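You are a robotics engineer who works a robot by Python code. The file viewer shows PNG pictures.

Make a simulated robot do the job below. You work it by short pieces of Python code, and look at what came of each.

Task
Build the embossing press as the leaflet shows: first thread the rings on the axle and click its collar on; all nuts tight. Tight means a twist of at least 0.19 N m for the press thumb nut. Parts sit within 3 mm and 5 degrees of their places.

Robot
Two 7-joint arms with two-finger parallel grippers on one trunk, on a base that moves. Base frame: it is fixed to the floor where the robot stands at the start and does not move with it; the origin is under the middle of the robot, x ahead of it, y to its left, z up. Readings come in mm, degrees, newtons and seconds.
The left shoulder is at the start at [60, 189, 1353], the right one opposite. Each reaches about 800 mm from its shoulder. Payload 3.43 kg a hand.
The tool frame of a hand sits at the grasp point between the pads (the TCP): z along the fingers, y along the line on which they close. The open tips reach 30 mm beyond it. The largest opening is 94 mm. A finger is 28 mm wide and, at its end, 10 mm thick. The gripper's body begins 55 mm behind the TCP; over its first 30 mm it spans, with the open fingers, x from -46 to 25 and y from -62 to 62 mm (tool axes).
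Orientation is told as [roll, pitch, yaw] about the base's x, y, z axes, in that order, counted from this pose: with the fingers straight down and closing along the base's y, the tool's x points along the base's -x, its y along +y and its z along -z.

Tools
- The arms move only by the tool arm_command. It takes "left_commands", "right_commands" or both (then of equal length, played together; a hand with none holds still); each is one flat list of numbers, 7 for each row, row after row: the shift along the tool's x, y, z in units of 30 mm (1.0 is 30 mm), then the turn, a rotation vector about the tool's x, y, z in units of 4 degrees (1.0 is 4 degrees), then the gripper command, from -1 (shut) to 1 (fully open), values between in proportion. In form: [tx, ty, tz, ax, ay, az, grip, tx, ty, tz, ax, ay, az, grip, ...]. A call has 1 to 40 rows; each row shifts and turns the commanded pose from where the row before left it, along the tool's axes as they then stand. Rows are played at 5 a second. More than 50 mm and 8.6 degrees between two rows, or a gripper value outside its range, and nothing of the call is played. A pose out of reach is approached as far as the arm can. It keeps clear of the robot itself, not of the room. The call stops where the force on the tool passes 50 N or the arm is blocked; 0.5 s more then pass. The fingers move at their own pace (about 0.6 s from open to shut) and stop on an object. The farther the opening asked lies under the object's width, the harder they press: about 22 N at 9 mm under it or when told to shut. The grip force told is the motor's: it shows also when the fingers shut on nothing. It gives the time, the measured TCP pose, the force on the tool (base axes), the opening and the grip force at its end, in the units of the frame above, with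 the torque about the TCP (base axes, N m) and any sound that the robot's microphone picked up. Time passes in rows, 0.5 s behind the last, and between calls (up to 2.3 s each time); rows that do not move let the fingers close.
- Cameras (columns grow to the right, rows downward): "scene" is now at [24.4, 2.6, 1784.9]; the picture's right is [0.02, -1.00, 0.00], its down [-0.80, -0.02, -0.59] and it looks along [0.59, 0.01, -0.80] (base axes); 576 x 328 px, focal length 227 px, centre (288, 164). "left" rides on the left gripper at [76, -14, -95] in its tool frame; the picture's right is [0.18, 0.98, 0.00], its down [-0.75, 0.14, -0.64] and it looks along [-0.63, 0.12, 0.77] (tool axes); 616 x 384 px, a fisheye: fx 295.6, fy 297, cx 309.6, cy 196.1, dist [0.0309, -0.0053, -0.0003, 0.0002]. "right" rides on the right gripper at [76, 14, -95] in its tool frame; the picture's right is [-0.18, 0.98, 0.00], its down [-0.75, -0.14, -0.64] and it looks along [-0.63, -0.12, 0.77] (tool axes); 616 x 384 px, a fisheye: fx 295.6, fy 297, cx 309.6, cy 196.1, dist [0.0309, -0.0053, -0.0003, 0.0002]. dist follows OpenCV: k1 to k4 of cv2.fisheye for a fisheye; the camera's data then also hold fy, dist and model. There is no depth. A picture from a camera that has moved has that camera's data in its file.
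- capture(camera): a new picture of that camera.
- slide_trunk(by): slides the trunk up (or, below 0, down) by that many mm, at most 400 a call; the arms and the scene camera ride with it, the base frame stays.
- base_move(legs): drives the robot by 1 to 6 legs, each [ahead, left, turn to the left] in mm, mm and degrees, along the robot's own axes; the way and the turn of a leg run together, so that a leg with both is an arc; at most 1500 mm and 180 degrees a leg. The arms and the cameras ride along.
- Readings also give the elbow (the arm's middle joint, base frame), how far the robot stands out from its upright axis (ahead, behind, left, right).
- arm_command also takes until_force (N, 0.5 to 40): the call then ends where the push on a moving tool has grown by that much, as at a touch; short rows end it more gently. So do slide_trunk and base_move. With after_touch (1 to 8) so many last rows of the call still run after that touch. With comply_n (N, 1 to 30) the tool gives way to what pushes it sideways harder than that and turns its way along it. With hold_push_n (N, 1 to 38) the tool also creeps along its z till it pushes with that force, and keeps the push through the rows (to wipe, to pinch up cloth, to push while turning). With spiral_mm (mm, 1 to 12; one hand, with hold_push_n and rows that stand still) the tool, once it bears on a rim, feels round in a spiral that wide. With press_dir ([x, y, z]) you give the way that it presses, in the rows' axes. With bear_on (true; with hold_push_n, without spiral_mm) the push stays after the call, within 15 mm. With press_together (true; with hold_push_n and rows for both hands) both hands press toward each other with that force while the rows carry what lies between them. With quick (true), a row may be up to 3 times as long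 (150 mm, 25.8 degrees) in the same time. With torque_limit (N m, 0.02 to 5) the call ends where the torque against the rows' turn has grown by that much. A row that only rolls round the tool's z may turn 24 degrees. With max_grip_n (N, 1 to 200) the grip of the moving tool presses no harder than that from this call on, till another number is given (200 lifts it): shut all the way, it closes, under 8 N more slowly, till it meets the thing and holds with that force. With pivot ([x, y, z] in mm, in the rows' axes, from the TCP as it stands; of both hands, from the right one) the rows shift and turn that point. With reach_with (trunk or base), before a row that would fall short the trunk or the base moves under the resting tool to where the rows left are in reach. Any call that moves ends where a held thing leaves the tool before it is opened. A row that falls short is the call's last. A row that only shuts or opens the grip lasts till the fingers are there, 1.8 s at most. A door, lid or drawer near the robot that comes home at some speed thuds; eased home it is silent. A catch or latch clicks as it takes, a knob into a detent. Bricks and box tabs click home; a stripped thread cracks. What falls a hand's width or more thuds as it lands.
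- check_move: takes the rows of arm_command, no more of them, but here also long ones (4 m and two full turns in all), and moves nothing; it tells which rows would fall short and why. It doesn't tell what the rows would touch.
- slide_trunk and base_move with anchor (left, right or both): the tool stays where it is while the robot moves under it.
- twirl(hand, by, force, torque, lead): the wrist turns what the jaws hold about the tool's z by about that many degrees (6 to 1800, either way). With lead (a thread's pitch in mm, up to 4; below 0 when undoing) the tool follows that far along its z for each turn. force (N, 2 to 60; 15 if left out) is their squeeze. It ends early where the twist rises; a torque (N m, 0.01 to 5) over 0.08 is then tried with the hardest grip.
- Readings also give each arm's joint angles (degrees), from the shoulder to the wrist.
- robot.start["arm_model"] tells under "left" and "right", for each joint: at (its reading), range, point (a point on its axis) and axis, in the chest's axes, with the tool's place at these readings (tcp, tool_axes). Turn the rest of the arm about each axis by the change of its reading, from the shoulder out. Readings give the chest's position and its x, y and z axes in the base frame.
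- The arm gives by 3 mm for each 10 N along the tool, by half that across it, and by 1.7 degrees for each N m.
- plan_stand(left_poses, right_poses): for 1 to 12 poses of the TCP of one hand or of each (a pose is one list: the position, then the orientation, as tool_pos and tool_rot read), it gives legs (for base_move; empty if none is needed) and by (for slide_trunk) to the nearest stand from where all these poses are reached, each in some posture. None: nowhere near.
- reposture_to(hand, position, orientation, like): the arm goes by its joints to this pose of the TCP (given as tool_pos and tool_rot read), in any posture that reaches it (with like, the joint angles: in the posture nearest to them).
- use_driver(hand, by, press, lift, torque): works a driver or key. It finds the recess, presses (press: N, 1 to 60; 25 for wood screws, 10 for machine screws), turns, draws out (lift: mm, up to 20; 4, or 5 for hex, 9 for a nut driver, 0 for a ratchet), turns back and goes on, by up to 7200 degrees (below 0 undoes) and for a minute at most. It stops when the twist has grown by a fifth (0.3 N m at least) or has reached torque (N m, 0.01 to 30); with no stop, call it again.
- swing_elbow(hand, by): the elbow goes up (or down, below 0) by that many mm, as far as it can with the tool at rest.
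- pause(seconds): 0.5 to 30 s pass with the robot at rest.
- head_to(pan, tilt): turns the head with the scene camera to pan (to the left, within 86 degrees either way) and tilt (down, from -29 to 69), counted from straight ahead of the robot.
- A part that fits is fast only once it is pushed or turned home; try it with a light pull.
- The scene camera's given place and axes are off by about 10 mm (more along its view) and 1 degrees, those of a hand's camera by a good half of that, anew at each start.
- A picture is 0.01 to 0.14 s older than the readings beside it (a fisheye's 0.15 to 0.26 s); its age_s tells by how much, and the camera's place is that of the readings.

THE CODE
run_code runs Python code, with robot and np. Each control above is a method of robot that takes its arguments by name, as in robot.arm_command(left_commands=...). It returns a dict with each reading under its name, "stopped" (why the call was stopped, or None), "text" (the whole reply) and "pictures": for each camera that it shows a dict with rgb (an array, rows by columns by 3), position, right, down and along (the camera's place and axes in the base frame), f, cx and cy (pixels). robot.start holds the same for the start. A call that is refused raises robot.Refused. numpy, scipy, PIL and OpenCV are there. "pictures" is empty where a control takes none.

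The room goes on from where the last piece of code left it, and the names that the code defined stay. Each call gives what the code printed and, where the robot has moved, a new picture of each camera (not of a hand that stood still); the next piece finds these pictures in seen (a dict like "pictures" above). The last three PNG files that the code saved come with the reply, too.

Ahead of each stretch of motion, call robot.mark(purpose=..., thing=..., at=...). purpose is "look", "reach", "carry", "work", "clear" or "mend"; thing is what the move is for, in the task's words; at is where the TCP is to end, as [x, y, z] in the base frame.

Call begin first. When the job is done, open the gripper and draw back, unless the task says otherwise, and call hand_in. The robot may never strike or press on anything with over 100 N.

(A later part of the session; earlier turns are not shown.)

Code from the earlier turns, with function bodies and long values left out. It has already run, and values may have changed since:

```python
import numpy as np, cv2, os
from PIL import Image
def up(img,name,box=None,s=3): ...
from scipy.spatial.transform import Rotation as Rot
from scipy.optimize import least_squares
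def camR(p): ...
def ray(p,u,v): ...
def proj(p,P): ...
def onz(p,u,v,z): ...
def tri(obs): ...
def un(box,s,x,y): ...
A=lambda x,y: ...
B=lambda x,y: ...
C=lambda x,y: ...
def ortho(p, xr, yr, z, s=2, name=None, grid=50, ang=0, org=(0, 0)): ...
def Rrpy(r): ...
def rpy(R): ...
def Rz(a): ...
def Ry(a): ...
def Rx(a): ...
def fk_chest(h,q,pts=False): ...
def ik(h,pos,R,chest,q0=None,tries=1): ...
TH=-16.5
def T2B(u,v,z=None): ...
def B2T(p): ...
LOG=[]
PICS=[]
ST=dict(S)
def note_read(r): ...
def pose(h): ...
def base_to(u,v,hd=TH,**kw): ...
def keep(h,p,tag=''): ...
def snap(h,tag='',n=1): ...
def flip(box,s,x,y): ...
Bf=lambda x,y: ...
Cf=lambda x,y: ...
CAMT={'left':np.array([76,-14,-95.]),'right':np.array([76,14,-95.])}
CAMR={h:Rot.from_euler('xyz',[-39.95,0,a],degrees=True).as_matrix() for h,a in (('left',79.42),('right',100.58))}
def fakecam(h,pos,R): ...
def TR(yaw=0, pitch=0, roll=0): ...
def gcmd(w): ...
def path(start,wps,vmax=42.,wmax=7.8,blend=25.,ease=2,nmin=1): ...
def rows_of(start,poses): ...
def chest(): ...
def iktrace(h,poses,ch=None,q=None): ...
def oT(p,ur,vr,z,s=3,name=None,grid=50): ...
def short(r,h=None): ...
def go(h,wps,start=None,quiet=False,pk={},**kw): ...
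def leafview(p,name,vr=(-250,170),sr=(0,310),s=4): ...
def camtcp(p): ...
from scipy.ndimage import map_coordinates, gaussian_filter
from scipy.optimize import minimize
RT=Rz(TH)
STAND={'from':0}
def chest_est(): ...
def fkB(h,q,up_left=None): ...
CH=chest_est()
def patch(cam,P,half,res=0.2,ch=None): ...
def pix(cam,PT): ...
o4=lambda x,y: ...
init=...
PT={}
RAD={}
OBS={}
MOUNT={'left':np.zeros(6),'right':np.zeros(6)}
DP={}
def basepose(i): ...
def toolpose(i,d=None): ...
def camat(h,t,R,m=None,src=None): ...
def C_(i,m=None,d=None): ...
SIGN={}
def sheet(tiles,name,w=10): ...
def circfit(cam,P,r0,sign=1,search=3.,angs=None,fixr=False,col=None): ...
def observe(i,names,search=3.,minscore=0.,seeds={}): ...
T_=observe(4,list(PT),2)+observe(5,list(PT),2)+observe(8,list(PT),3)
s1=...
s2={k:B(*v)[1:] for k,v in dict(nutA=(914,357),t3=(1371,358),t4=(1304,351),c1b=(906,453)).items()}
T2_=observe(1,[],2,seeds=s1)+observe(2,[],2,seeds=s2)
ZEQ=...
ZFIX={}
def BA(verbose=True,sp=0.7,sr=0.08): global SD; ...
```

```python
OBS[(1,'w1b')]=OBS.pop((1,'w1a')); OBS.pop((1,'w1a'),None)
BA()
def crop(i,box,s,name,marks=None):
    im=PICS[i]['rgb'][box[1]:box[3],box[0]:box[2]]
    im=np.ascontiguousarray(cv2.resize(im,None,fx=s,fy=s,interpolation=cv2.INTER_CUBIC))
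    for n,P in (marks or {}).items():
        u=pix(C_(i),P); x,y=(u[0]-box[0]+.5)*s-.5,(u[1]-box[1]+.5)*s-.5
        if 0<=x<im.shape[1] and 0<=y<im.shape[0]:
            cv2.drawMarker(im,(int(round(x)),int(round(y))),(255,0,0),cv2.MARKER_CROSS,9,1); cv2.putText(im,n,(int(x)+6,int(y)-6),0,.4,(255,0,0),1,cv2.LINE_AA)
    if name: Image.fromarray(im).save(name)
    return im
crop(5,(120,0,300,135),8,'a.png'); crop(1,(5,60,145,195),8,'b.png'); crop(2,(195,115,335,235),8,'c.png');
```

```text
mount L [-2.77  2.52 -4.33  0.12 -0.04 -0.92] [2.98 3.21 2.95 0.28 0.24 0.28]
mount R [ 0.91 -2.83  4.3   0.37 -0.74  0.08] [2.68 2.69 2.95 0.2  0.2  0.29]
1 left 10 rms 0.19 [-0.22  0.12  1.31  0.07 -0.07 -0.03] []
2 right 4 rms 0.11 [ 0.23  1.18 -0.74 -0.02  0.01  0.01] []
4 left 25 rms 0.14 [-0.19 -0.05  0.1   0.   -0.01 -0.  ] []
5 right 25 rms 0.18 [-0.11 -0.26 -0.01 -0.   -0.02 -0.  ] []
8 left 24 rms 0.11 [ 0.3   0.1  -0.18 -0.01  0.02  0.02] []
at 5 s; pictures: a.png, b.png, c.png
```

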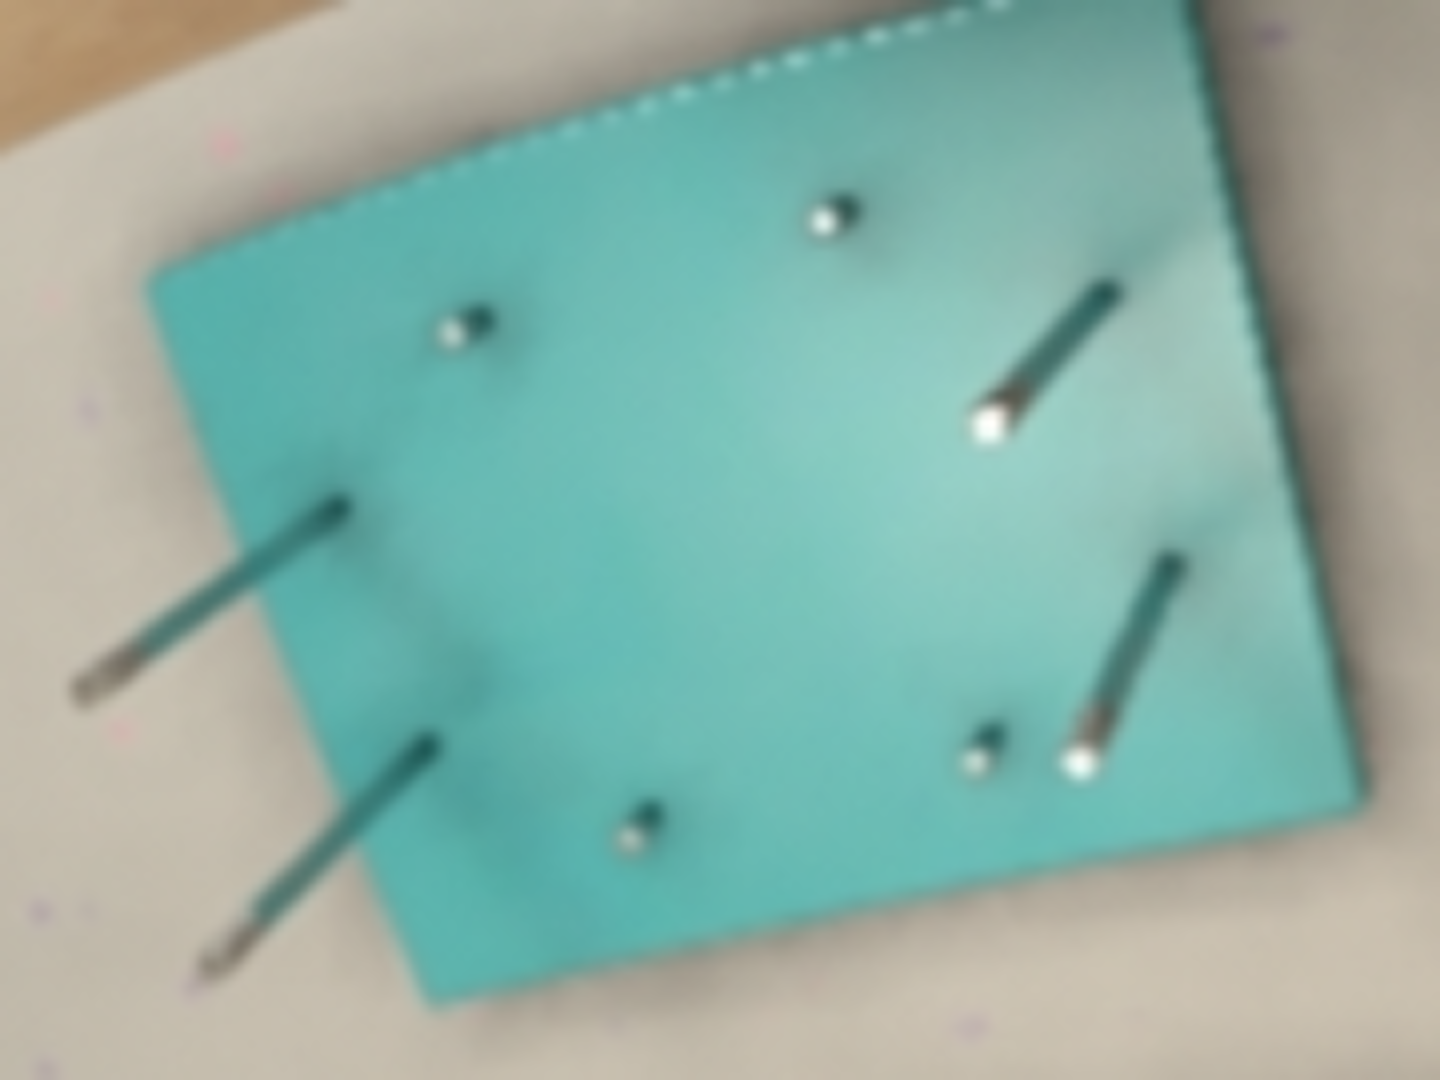

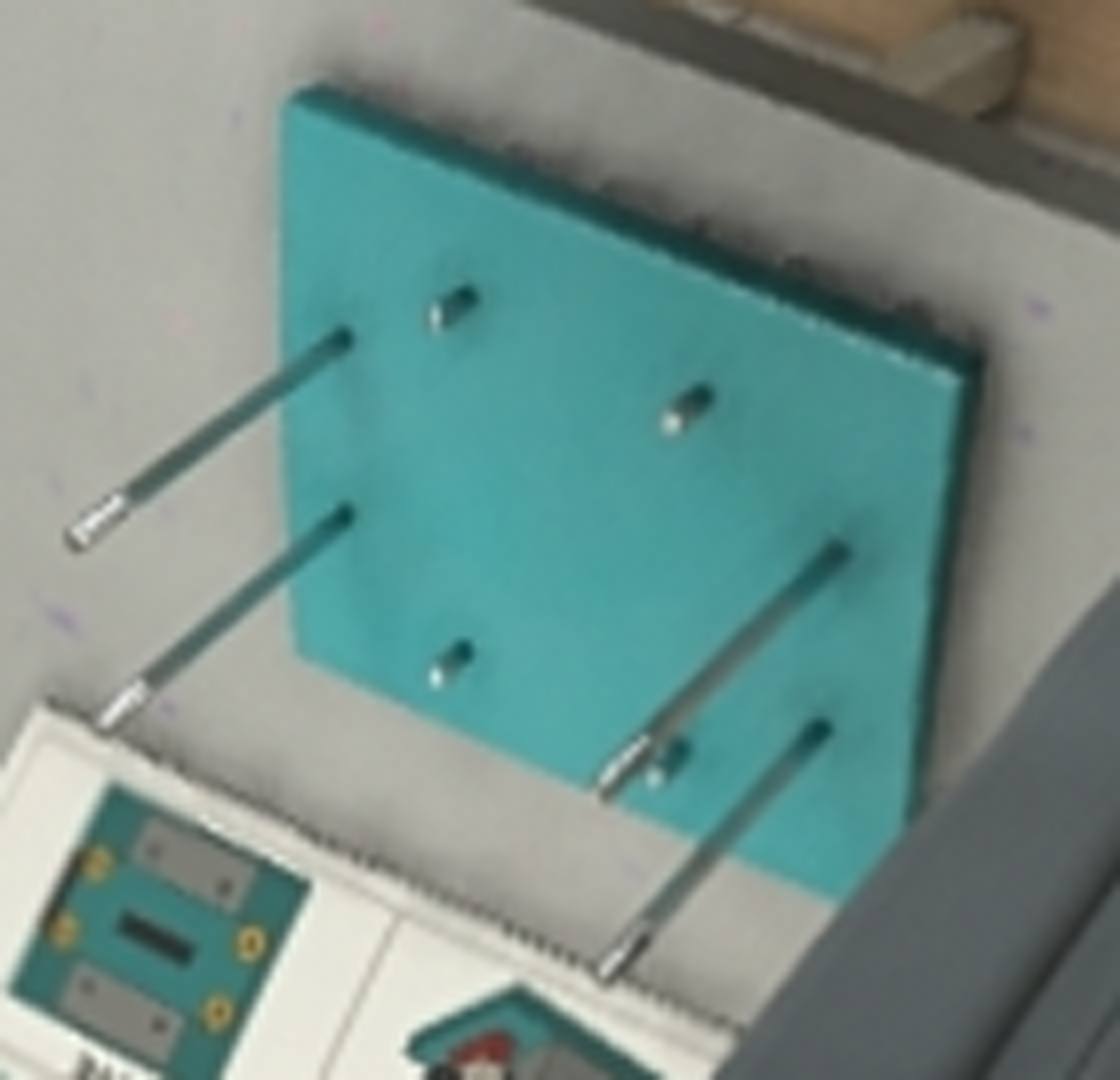

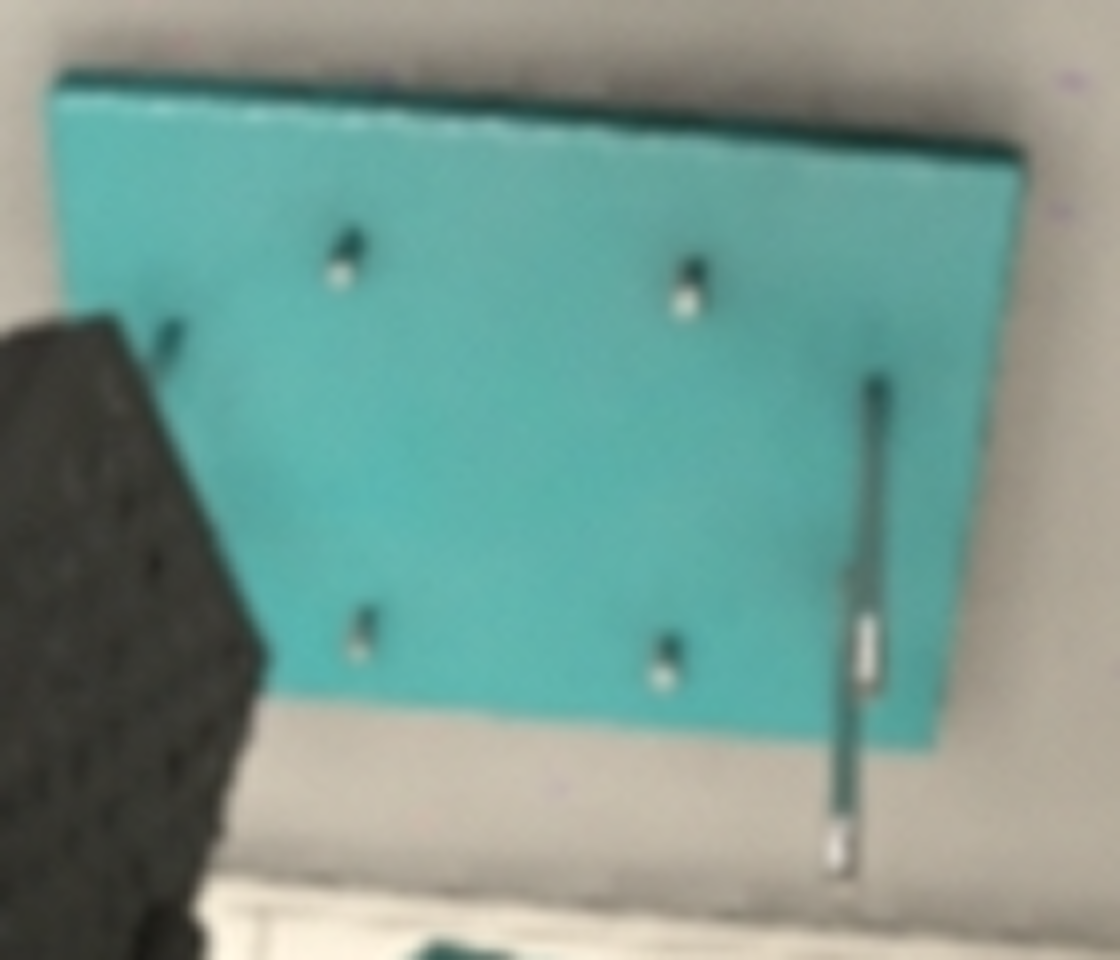

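```python
def addobs(i,box,s,d):
    for n,(x,y) in d.items(): OBS[(i,n)]=np.array(un(box,s,x,y))
def initpts(names):
    for n in names:
        P,e=tri([(C_(i),*uv) for (i,m),uv in OBS.items() if m==n]); PT[n]=B2T(P)
a5=dict(rRN=(82,692),rRF=(212,968),rLN=(989,425),rLF=(1080,762),bRN=(337,508),bRF=(429,745),bLN=(1108,291),bLF=(1172,564),pRN=(451,333),pLN=(822,221),pRF=(631,837),pLF=(975,761),kRN=(146,284),kRF=(434,1008),kLF=(1360,808),sa=(1271,35),sb=(226,146),sc=(971,1027))
a1=dict(rRN=(76,541),rLN=(600,789),rLF=(607,974),bRN=(343,339),bRF=(345,515),bLN=(839,552),bLF=(820,730),pRN=(437,319),pLN=(672,423),pRF=(438,676),pLF=(655,776),kRN=(284,104),kRF=(298,653),sa=(1022,435),sb=(378,22))
a2=dict(rLN=(866,686),rLF=(838,868),bLN=(876,386),pRN=(340,275),pLN=(686,304),pRF=(359,648),pLF=(663,678),kRN=(48,96),kLF=(935,752),sa=(1060,210),sc=(556,787))
addobs(5,(120,0),8,a5); addobs(1,(5,60),8,a1); addobs(2,(195,115),8,a2)
OBS.pop((5,'rRF')); 
nm=[n for n in a5 if n!='rRF']; initpts(nm)
ZEQ+= [('rRN','rRF','rLN','rLF'),('bRN','bRF','bLN','bLF','kRN','kRF','kLF'),('pRN','pLN','pRF','pLF')]
ZEQ[5]=('s1','s2','s3','sa','sb','sc')
BA()
for n in PT: print(n,PT[n],SD[n])
```

```text
mount L [-2.91  2.76 -4.55  0.26 -0.03 -0.9 ] [2.96 3.16 2.87 0.22 0.2  0.27]
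mount R [ 1.08 -3.01  4.66  0.37 -0.79  0.07] [2.6  2.62 2.87 0.17 0.18 0.27]
1 left 25 rms 0.27 [-0.17  0.61  1.56  0.   -0.07 -0.03] []
2 right 15 rms 0.44 [ 0.18  0.64 -0.56  0.   -0.02  0.01] [('rLF', 1.4)]
4 left 25 rms 0.14 [-0.21 -0.08  0.09  0.01 -0.01 -0.01] []
5 right 42 rms 0.18 [-0.09 -0.18 -0.05 -0.   -0.01 -0.  ] []
8 left 24 rms 0.10 [ 0.29  0.07 -0.2  -0.01  0.02  0.02] []
pink [809.4  569.97 979.7 ] [4.37 4.68 3.87]
green [803.42 469.1  980.21] [3.99 4.07 3.77]
yellow [640.84 420.2  979.93] [3.36 3.65 3.64]
collar [750.01 464.22 968.89] [3.79 3.99 3.79]
nutA [582.91 241.32 967.29] [2.95 3.04 3.67]
nutB [553.26 416.85 967.27] [3.29 3.64 3.67]
nutC [744.9  506.27 967.28] [3.95 4.25 3.67]
nutD [804.16 252.7  967.29] [3.63 3.35 3.68]
red2a [772.79 394.68 972.76] [3.67 3.7  3.76]
w1a [662.98 378.12 987.1 ] [3.29 3.48 3.57]
w1b [645.4  331.63 987.15] [3.15 3.3  3.57]
w2a [616.47 609.55 987.12] [3.87 4.72 3.58]
w2b [632.72 562.58 987.12] [3.74 4.41 3.58]
c1a [672.62 285.26 974.46] [3.14 3.2  3.64]
c1b [635.84 251.78 974.47] [3.01 3.07 3.64]
g1a [550.45 367.88 986.44] [3.14 3.38 3.55]
g1b [572.49 301.73 986.43] [3.01 3.16 3.55]
g2a [704.32 624.15 986.45] [4.13 4.88 3.55]
t1 [705.52 510.71 961.67] [3.79 4.16 3.65]
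t2 [706.27 461.09 961.69] [3.65 3.91 3.65]
t3 [556.53 509.29 961.64] [3.54 4.06 3.65]
t4 [557.23 459.29 961.7 ] [3.4  3.8  3.65]
s1 [880.9  476.54 945.59] [4.65 4.45 3.83]
s2 [897.32 605.98 945.61] [5.15 5.25 3.83]
s3 [581.66 200.85 945.61] [2.94 2.99 3.82]
rRN [ 550.47 -105.31 1054.85] [2.71 2.88 3.39]
rLN [ 552.18   45.53 1054.84] [2.63 2.64 3.38]
rLF [ 602.33   44.99 1054.73] [2.7  2.67 3.39]
bRN [ 549.8  -103.96  962.18] [2.79 2.91 3.76]
bRF [ 599.64 -104.04  962.19] [2.85 2.94 3.76]
bLN [550.92  46.47 962.15] [2.72 2.71 3.75]
bLF [601.23  45.86 962.2 ] [2.79 2.74 3.76]
pRN [524.96 -63.44 974.79] [2.71 2.78 3.7 ]
pLN [525.96   6.27 974.81] [2.69 2.7  3.7 ]
pRF [624.32 -63.98 974.76] [2.85 2.83 3.7 ]
pLF [625.5    4.99 974.77] [2.82 2.75 3.7 ]
kRN [ 496.02 -125.71  962.1 ] [2.77 2.94 3.76]
kRF [ 652.79 -126.42  962.13] [3.01 3.07 3.76]
kLF [653.46  68.94 962.17] [2.92 2.79 3.76]
sa [514.94  80.75 945.6 ] [2.77 2.78 3.82]
sb [ 477.56 -109.94  945.6 ] [2.84 3.08 3.83]
sc [690.86 -22.31 945.6 ] [3.16 2.95 3.83]
at 5 s; pictures: none, as the robot has not moved
```

```python
for i,p in enumerate(PICS):
    if p['cam']!='scene': basepose(i)
robot.mark(purpose='reach',thing='pink ring',at=[float(a) for a in T2B(809,570,1090)])
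STAND['from']=len(LOG)
r=base_to(250,235); short(r); print(r['robot x, y, heading'],B2T(r['robot x, y, heading'][:2]),r['stands out'],r['chest position'])
CH=chest_est()
i=snap('left','stand2',4); j=snap('right','stand2',4); print(i,j)
st=pose('left')+(1.,)
for tgt in [(809,570,1090),(809,570,995),(803,622,995),(530,605,1200),(575,-29,1100),(525,-29,1100)]:
    R_=TR(-45) if tgt[1]>0 else TR(-90)
    e,q=ik('left',T2B(*tgt),R_,chest()); print(tgt,round(e,1),q)
T_=observe(i,[n for n in PT if n in RAD],4,0.5); sheet(T_,'a.png',10)
```

```text
t 7.0 stopped: None |  | chest z 1352.7
left T=[ 611.98  441.6  1269.  ] rot=[-0.1  0.2  0.1] F=[0.0, -0.7, 0.4] M=[-0.03, 0.0, 0.0] w=94.1 gf=0.0 q=[3.3, 8.5, 4.8, 125.5, 0.0, 41.1, -3.3]
right T=[ 704.92  -89.06 1198.  ] rot=[ -3.1 -15.6  10.4] F=[-0.6, -0.1, 0.1] M=[-0.03, 0.0, -0.02] w=94.1 gf=0.2 q=[21.8, 21.3, 17.0, 108.5, 17.7, 19.0, -47.7]
[305.4, 152.6, -16.4] [249.48 233.05   0.  ] [484.0, 261.0, 269.0, 386.0] [310.3, 153.6, 1352.7]
9 10
(809, 570, 1090) 0.0 [ 16.29  64.79  -1.16  71.13   0.01  45.29 -61.4 ]
(809, 570, 995) 0.0 [ 16.29  78.59  -1.16  62.84   0.01  39.78 -61.4 ]
(803, 622, 995) 0.0 [ 21.89  81.45  -2.73  58.35   0.    42.98 -66.99]
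(530, 605, 1200) 0.0 [ 39.65  13.63  12.18 129.24  -0.05  25.   -84.71]
(575, -29, 1100) 0.0 [-59.98  64.84  -1.95  69.64   0.08  47.47 -30.18]
(525, -29, 1100) 0.0 [-64.94  59.84   0.51  77.25   0.09  42.39 -25.23]
at 7 s; pictures: scene, right, left, a.png
```

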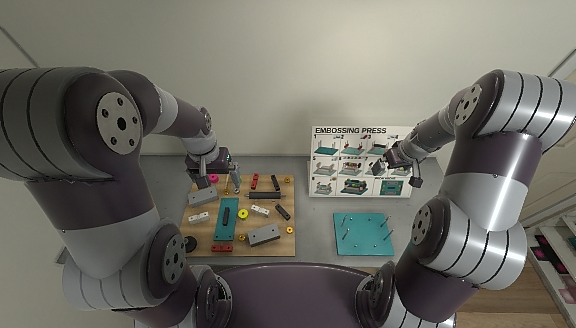

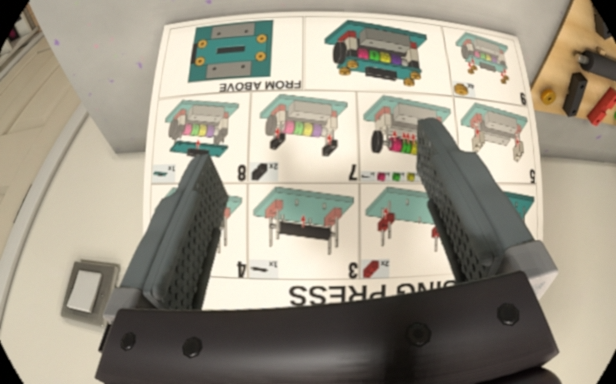

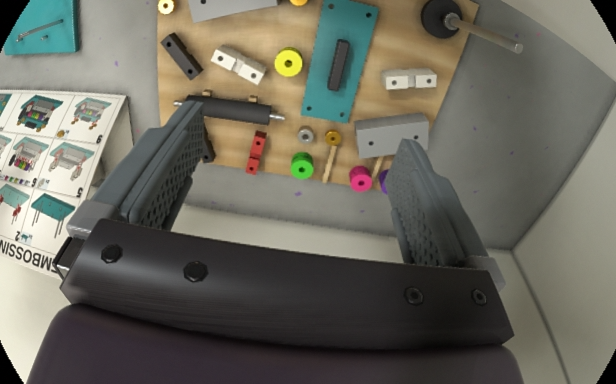

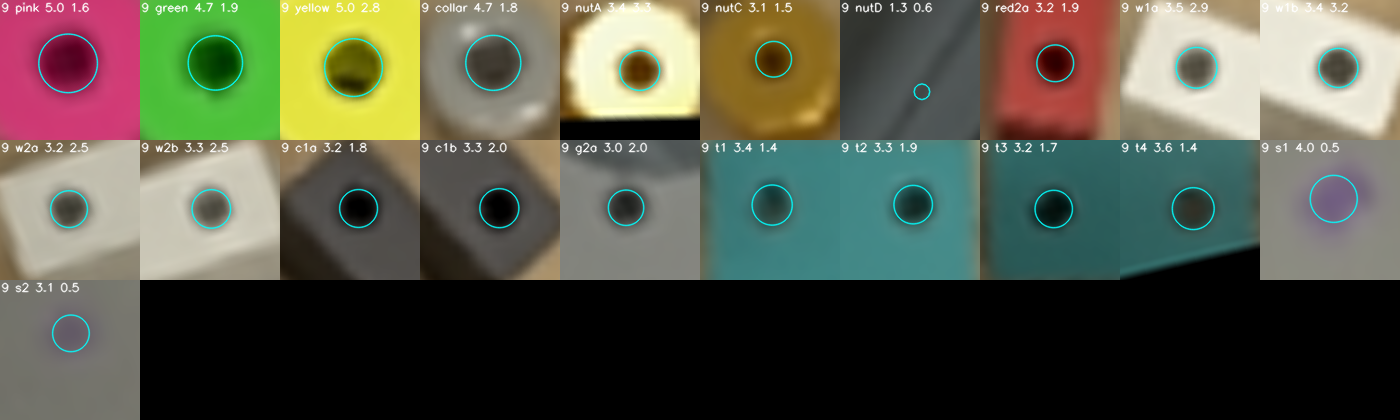

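```python
OBS.pop((9,'nutD'),None); OBS.pop((9,'nutA'),None)
BA(9)
up(PICS[10]['rgb'][::-1,::-1].copy(),'a.png',(90,190,380,380),6)
crop(9,(345,0,545,200),7,'b.png')
oT(C_(9),(500,870),(400,700),980,4,'c.png',25);
```

```text
mount L [-3.08  2.07 -4.53  0.13 -0.04 -0.91] [2.94 3.11 2.86 0.2  0.19 0.26]
mount R [ 1.14 -3.09  4.61  0.31 -0.84  0.08] [2.59 2.6  2.86 0.15 0.17 0.26]
9 left 19 rms 0.17 [ 0.15  0.36 -0.97  0.01  0.04  0.  ] []
at 7 s; pictures: a.png, b.png, c.png
```

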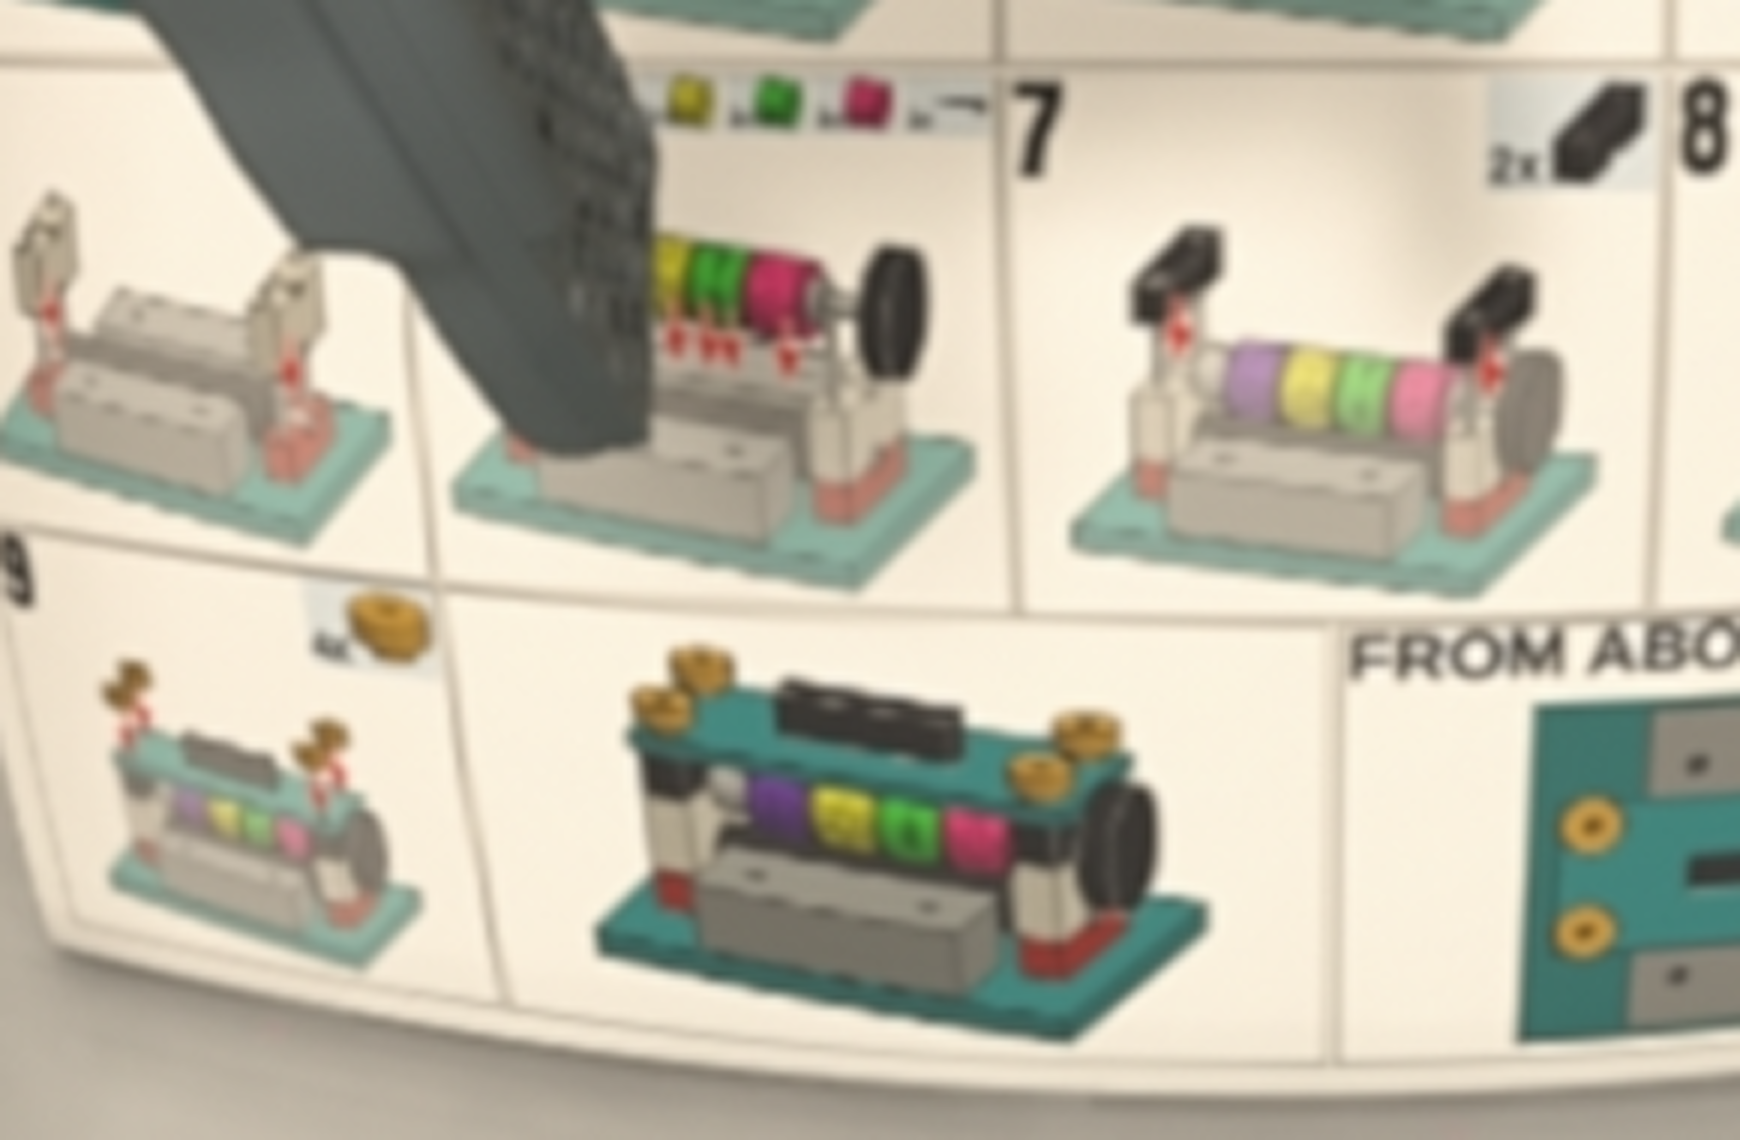

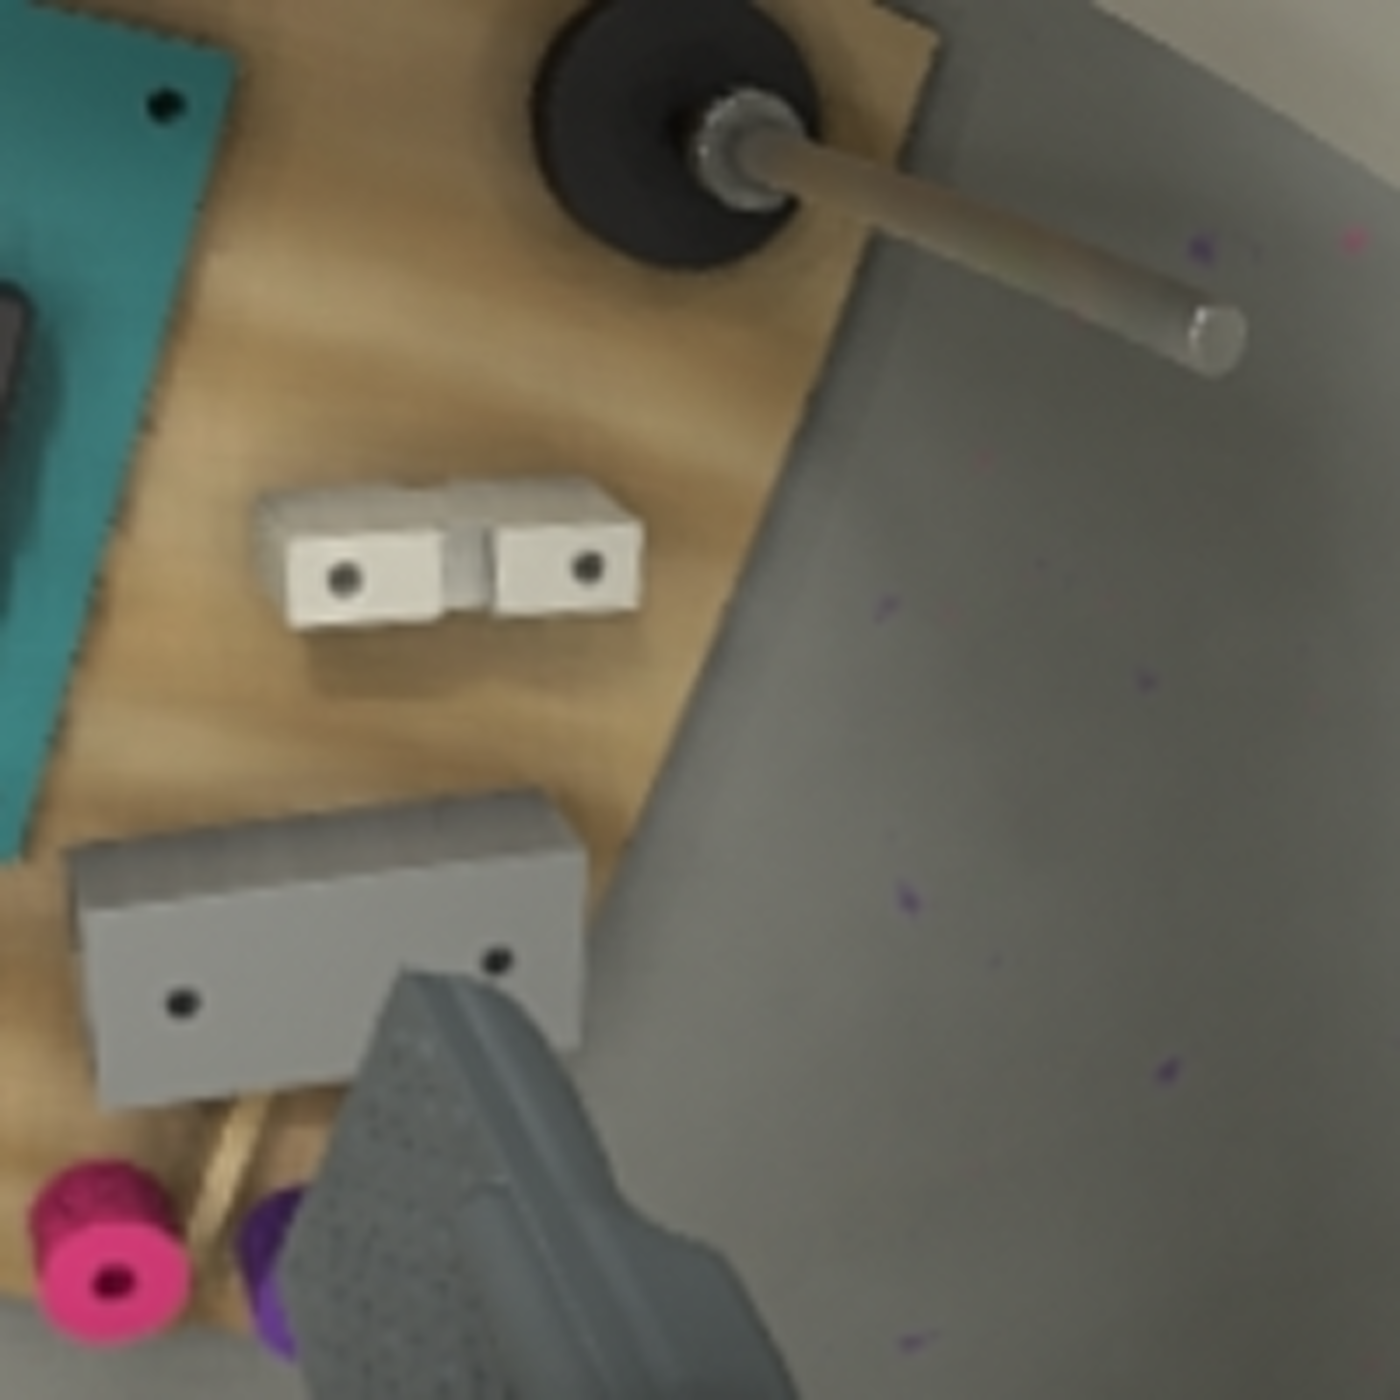

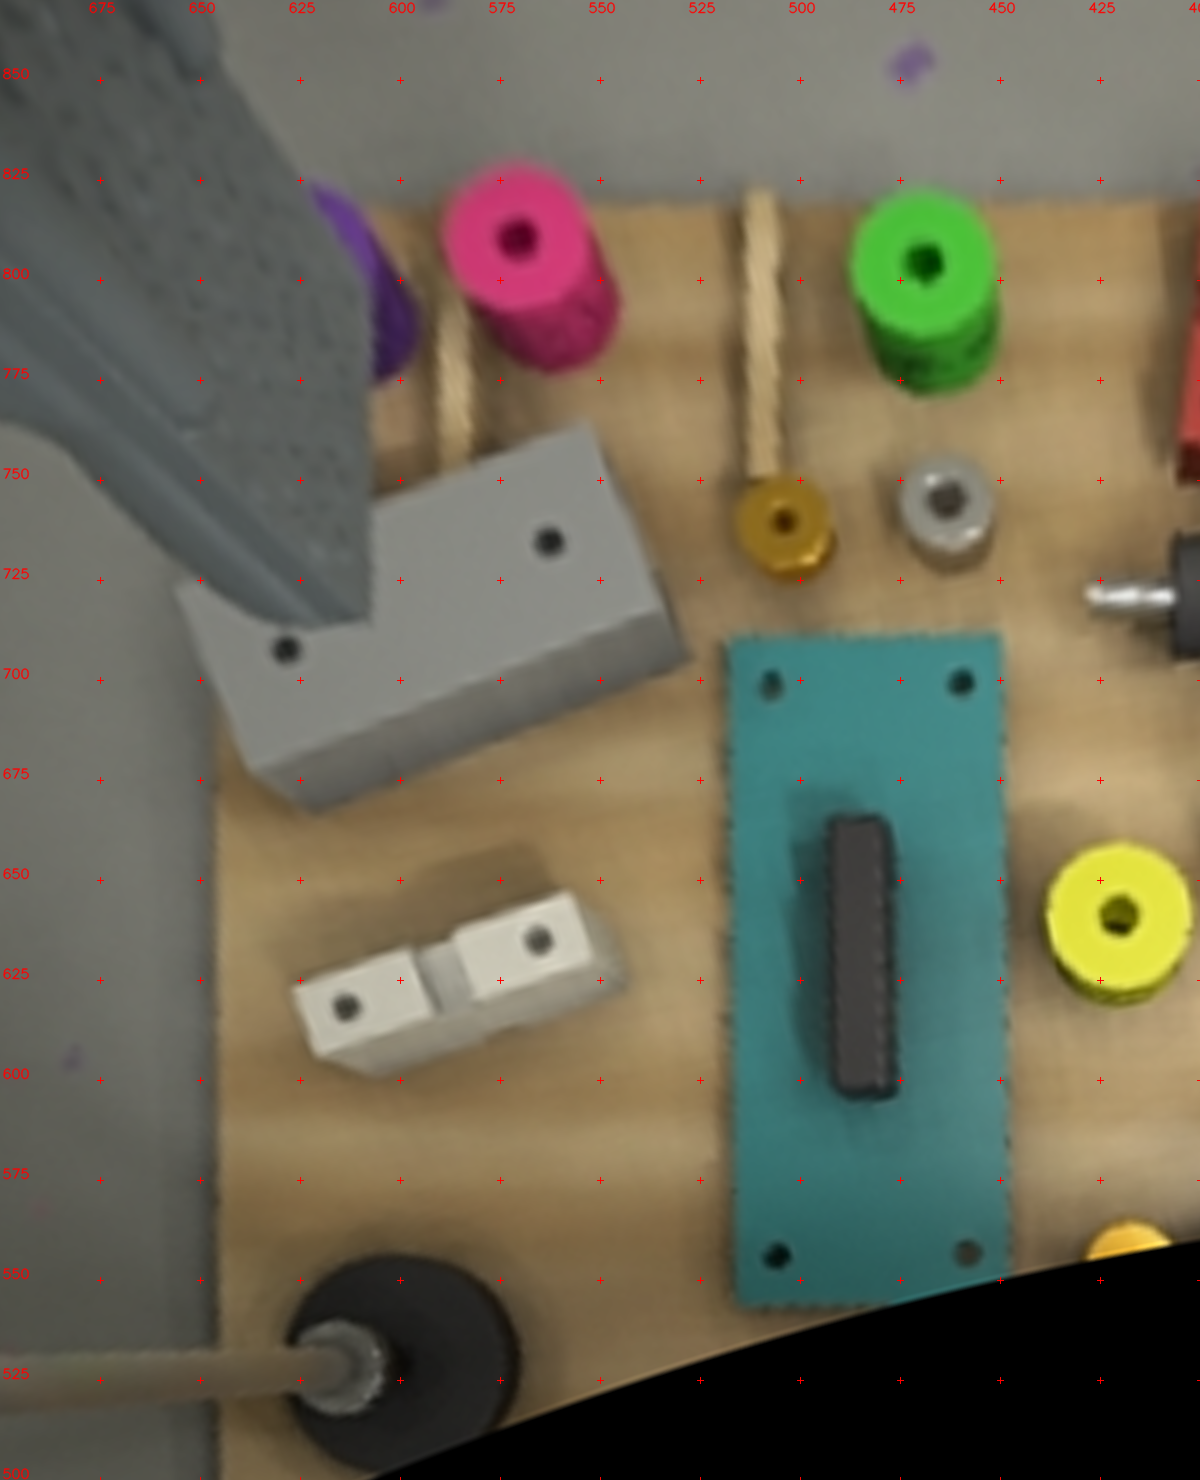

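```python
addobs(9,(345,0),7,dict(atip=(1215,339),afl=(752,148),sd=(1203,249),se=(1168,1071),sf=(908,898)))
addobs(4,(180,0),4.5,dict(atip=(1632,429),afl=(1342,250),sd=(1585,290),se=(1536,768),sf=(1392,672)))
OBS[(2,'atip')]=np.array([1560/2.6,629/2.6])
initpts(['atip','afl','sd','se','sf']); ZEQ[5]=ZEQ[5]+('sd','se','sf')
PT['g2b']=B2T(onz(C_(9),*un((345,0),7,182,1003),986.5)); RAD['g2b']=3.2; observe(9,['g2b'],2); ZEQ[2]=ZEQ[2]+('g2b',)
PT['purple']=B2T(onz(C_(5),*pix(PICS[5],o4(119,226)),980)); RAD['purple']=4.8; observe(5,['purple'],2); ZEQ.append(('pink','green','yellow','purple'))
for n in ('pink','green','yellow'): RAD[n]=4.8
for n in ('sd','se','sf'): RAD[n]=2.5
BA(9)
for n in ('atip','afl','pink','purple','g2b'): print(n,PT[n],SD[n])
Rr=TR(-60)
def mark(purpose,thing,T): robot.mark(purpose=purpose,thing=thing,at=[round(float(a),1) for a in T2B(*T)])
def est(h):
    a,Ra=pose(h); b,Rb=fkB(h,ST[h+'_joint angles']); return 0.3*a+0.7*b+FB[h],Rot.from_matrix([Ra,Rb]).mean().as_matrix()
FB={'left':np.zeros(3),'right':np.zeros(3)}
tg=PT['pink'].copy(); tg[2]=1065
mark('reach','pink ring',(tg[0],tg[1],994))
r=go('left',[(T2B(*tg),Rr,gcmd(54))],start=est('left'))
CH=chest_est()
i=snap('left','hover pink',4); print(i,tg,B2T(basepose(i)[0]))
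crop(i,(100,0,516,300),4,'a.png',{n:PT[n] for n in PT});
```

```text
mount L [-3.41  2.02 -4.67  0.1   0.09 -0.92] [2.93 3.09 2.85 0.2  0.19 0.26]
mount R [ 1.32 -2.73  4.74  0.31 -0.81  0.05] [2.58 2.59 2.85 0.15 0.17 0.25]
9 left 25 rms 0.19 [ 0.04  0.27 -1.33  0.02  0.01  0.01] []
atip [ 528.66  610.44 1135.97] [3.54 4.13 3.22]
afl [527.86 607.34 996.95] [3.64 4.52 4.83]
pink [808.41 569.98 981.06] [3.96 4.18 3.46]
purple [803.82 622.76 981.07] [4.14 4.56 3.46]
g2b [729.99 560.26 987.51] [3.75 4.04 3.41]
rows 10
t 10.2 stopped: None | left joints allow a turn about the tool's z of: [90.0, -250.0] | chest z 1353.2
left T=[ 805.98  568.31 1064.5 ] rot=[  0.1   0.2 -60.1] F=[-1.2, 0.2, 0.0] M=[-0.02, -0.01, 0.01] w=54.1 gf=0.1 q=[16.3, 65.8, 2.3, 68.7, -0.3, 43.0, -76.3]
11 [ 808.41  569.98 1065.  ] [ 806.5   568.37 1065.19]
at 10 s; pictures: scene, left, a.png
```

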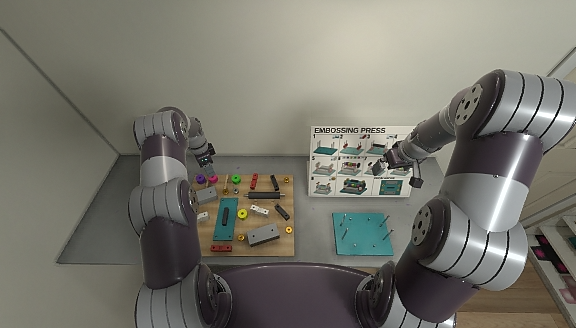

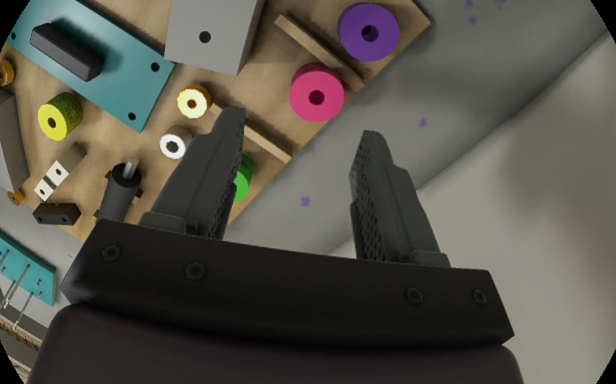

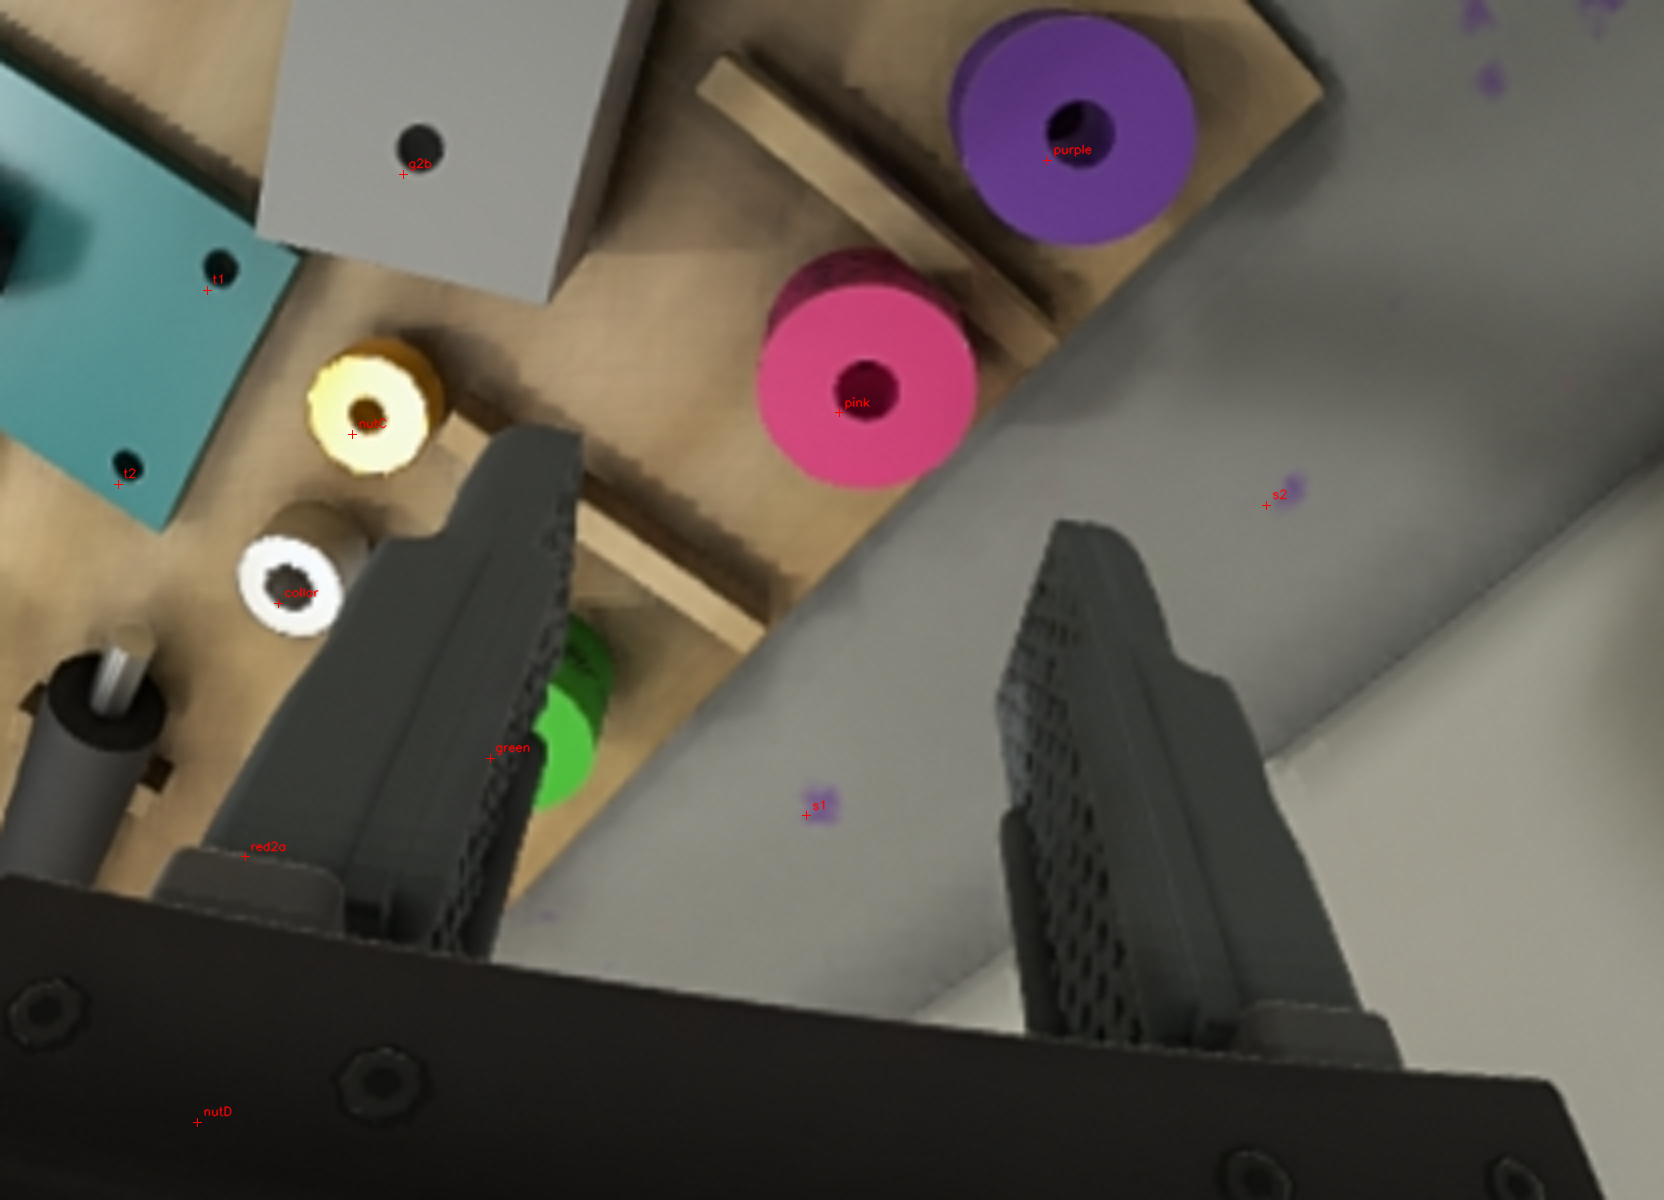

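```python
sd_={k:un((100,0),4,*v) for k,v in dict(pink=(867,390),purple=(1081,134),g2b=(420,148),t1=(220,268),t2=(127,465),nutC=(367,415),collar=(289,587),s1=(821,805),s2=(1291,489)).items()}
T_=observe(11,[],2,seeds=sd_); BA(9)
T_+=observe(11,['yellow','w1a','w1b','nutB','t4'],3,0.5); BA(9); sheet(T_,'a.png',8)
for n in ('atip','afl','pink','purple','green','yellow','collar','s1'): print(n,PT[n],SD[n])
a=crop(9,(170,90,230,200),8,None); b=crop(9,(370,120,430,230),8,None); c=crop(11,(205,95,265,205),8,None); d=crop(11,(335,120,395,230),8,None)
im=np.hstack([a,b,c,d]).astype(float); Image.fromarray(np.clip(im*1.6,0,255).astype(np.uint8)).save('b.png')
```

```text
mount L [-5.43  4.18 -4.82 -0.04 -0.05 -0.93] [1.88 1.67 2.83 0.14 0.15 0.22]
mount R [-0.61 -0.82  4.73  0.26 -0.91  0.08] [1.94 1.73 2.84 0.13 0.15 0.22]
9 left 25 rms 0.20 [ 0.04  0.45 -1.15  0.03  0.01  0.02] []
11 left 9 rms 0.31 [ 0.03 -0.22 -0.2  -0.01 -0.   -0.01] []
mount L [-5.37  4.36 -4.77 -0.01 -0.05 -0.92] [1.7  1.59 2.83 0.11 0.12 0.22]
mount R [-0.52 -0.81  4.75  0.27 -0.92  0.08] [1.84 1.72 2.84 0.13 0.14 0.22]
9 left 25 rms 0.21 [ 0.04  0.46 -1.16  0.04  0.01  0.02] []
11 left 13 rms 0.27 [ 0.03 -0.2  -0.17 -0.01  0.01 -0.03] []
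atip [ 531.16  613.99 1135.84] [1.97 1.9  3.04]
afl [530.67 611.3  996.22] [1.94 2.59 4.6 ]
pink [813.14 574.52 979.82] [1.46 1.43 3.02]
purple [808.48 628.27 979.86] [1.63 1.63 3.03]
green [807.05 472.86 979.92] [1.29 1.18 3.03]
yellow [643.67 423.75 979.92] [1.31 1.18 3.02]
collar [753.01 467.78 969.57] [1.25 1.14 3.03]
s1 [884.36 480.8  945.06] [1.35 1.31 3.13]
at 10 s; pictures: a.png, b.png
```

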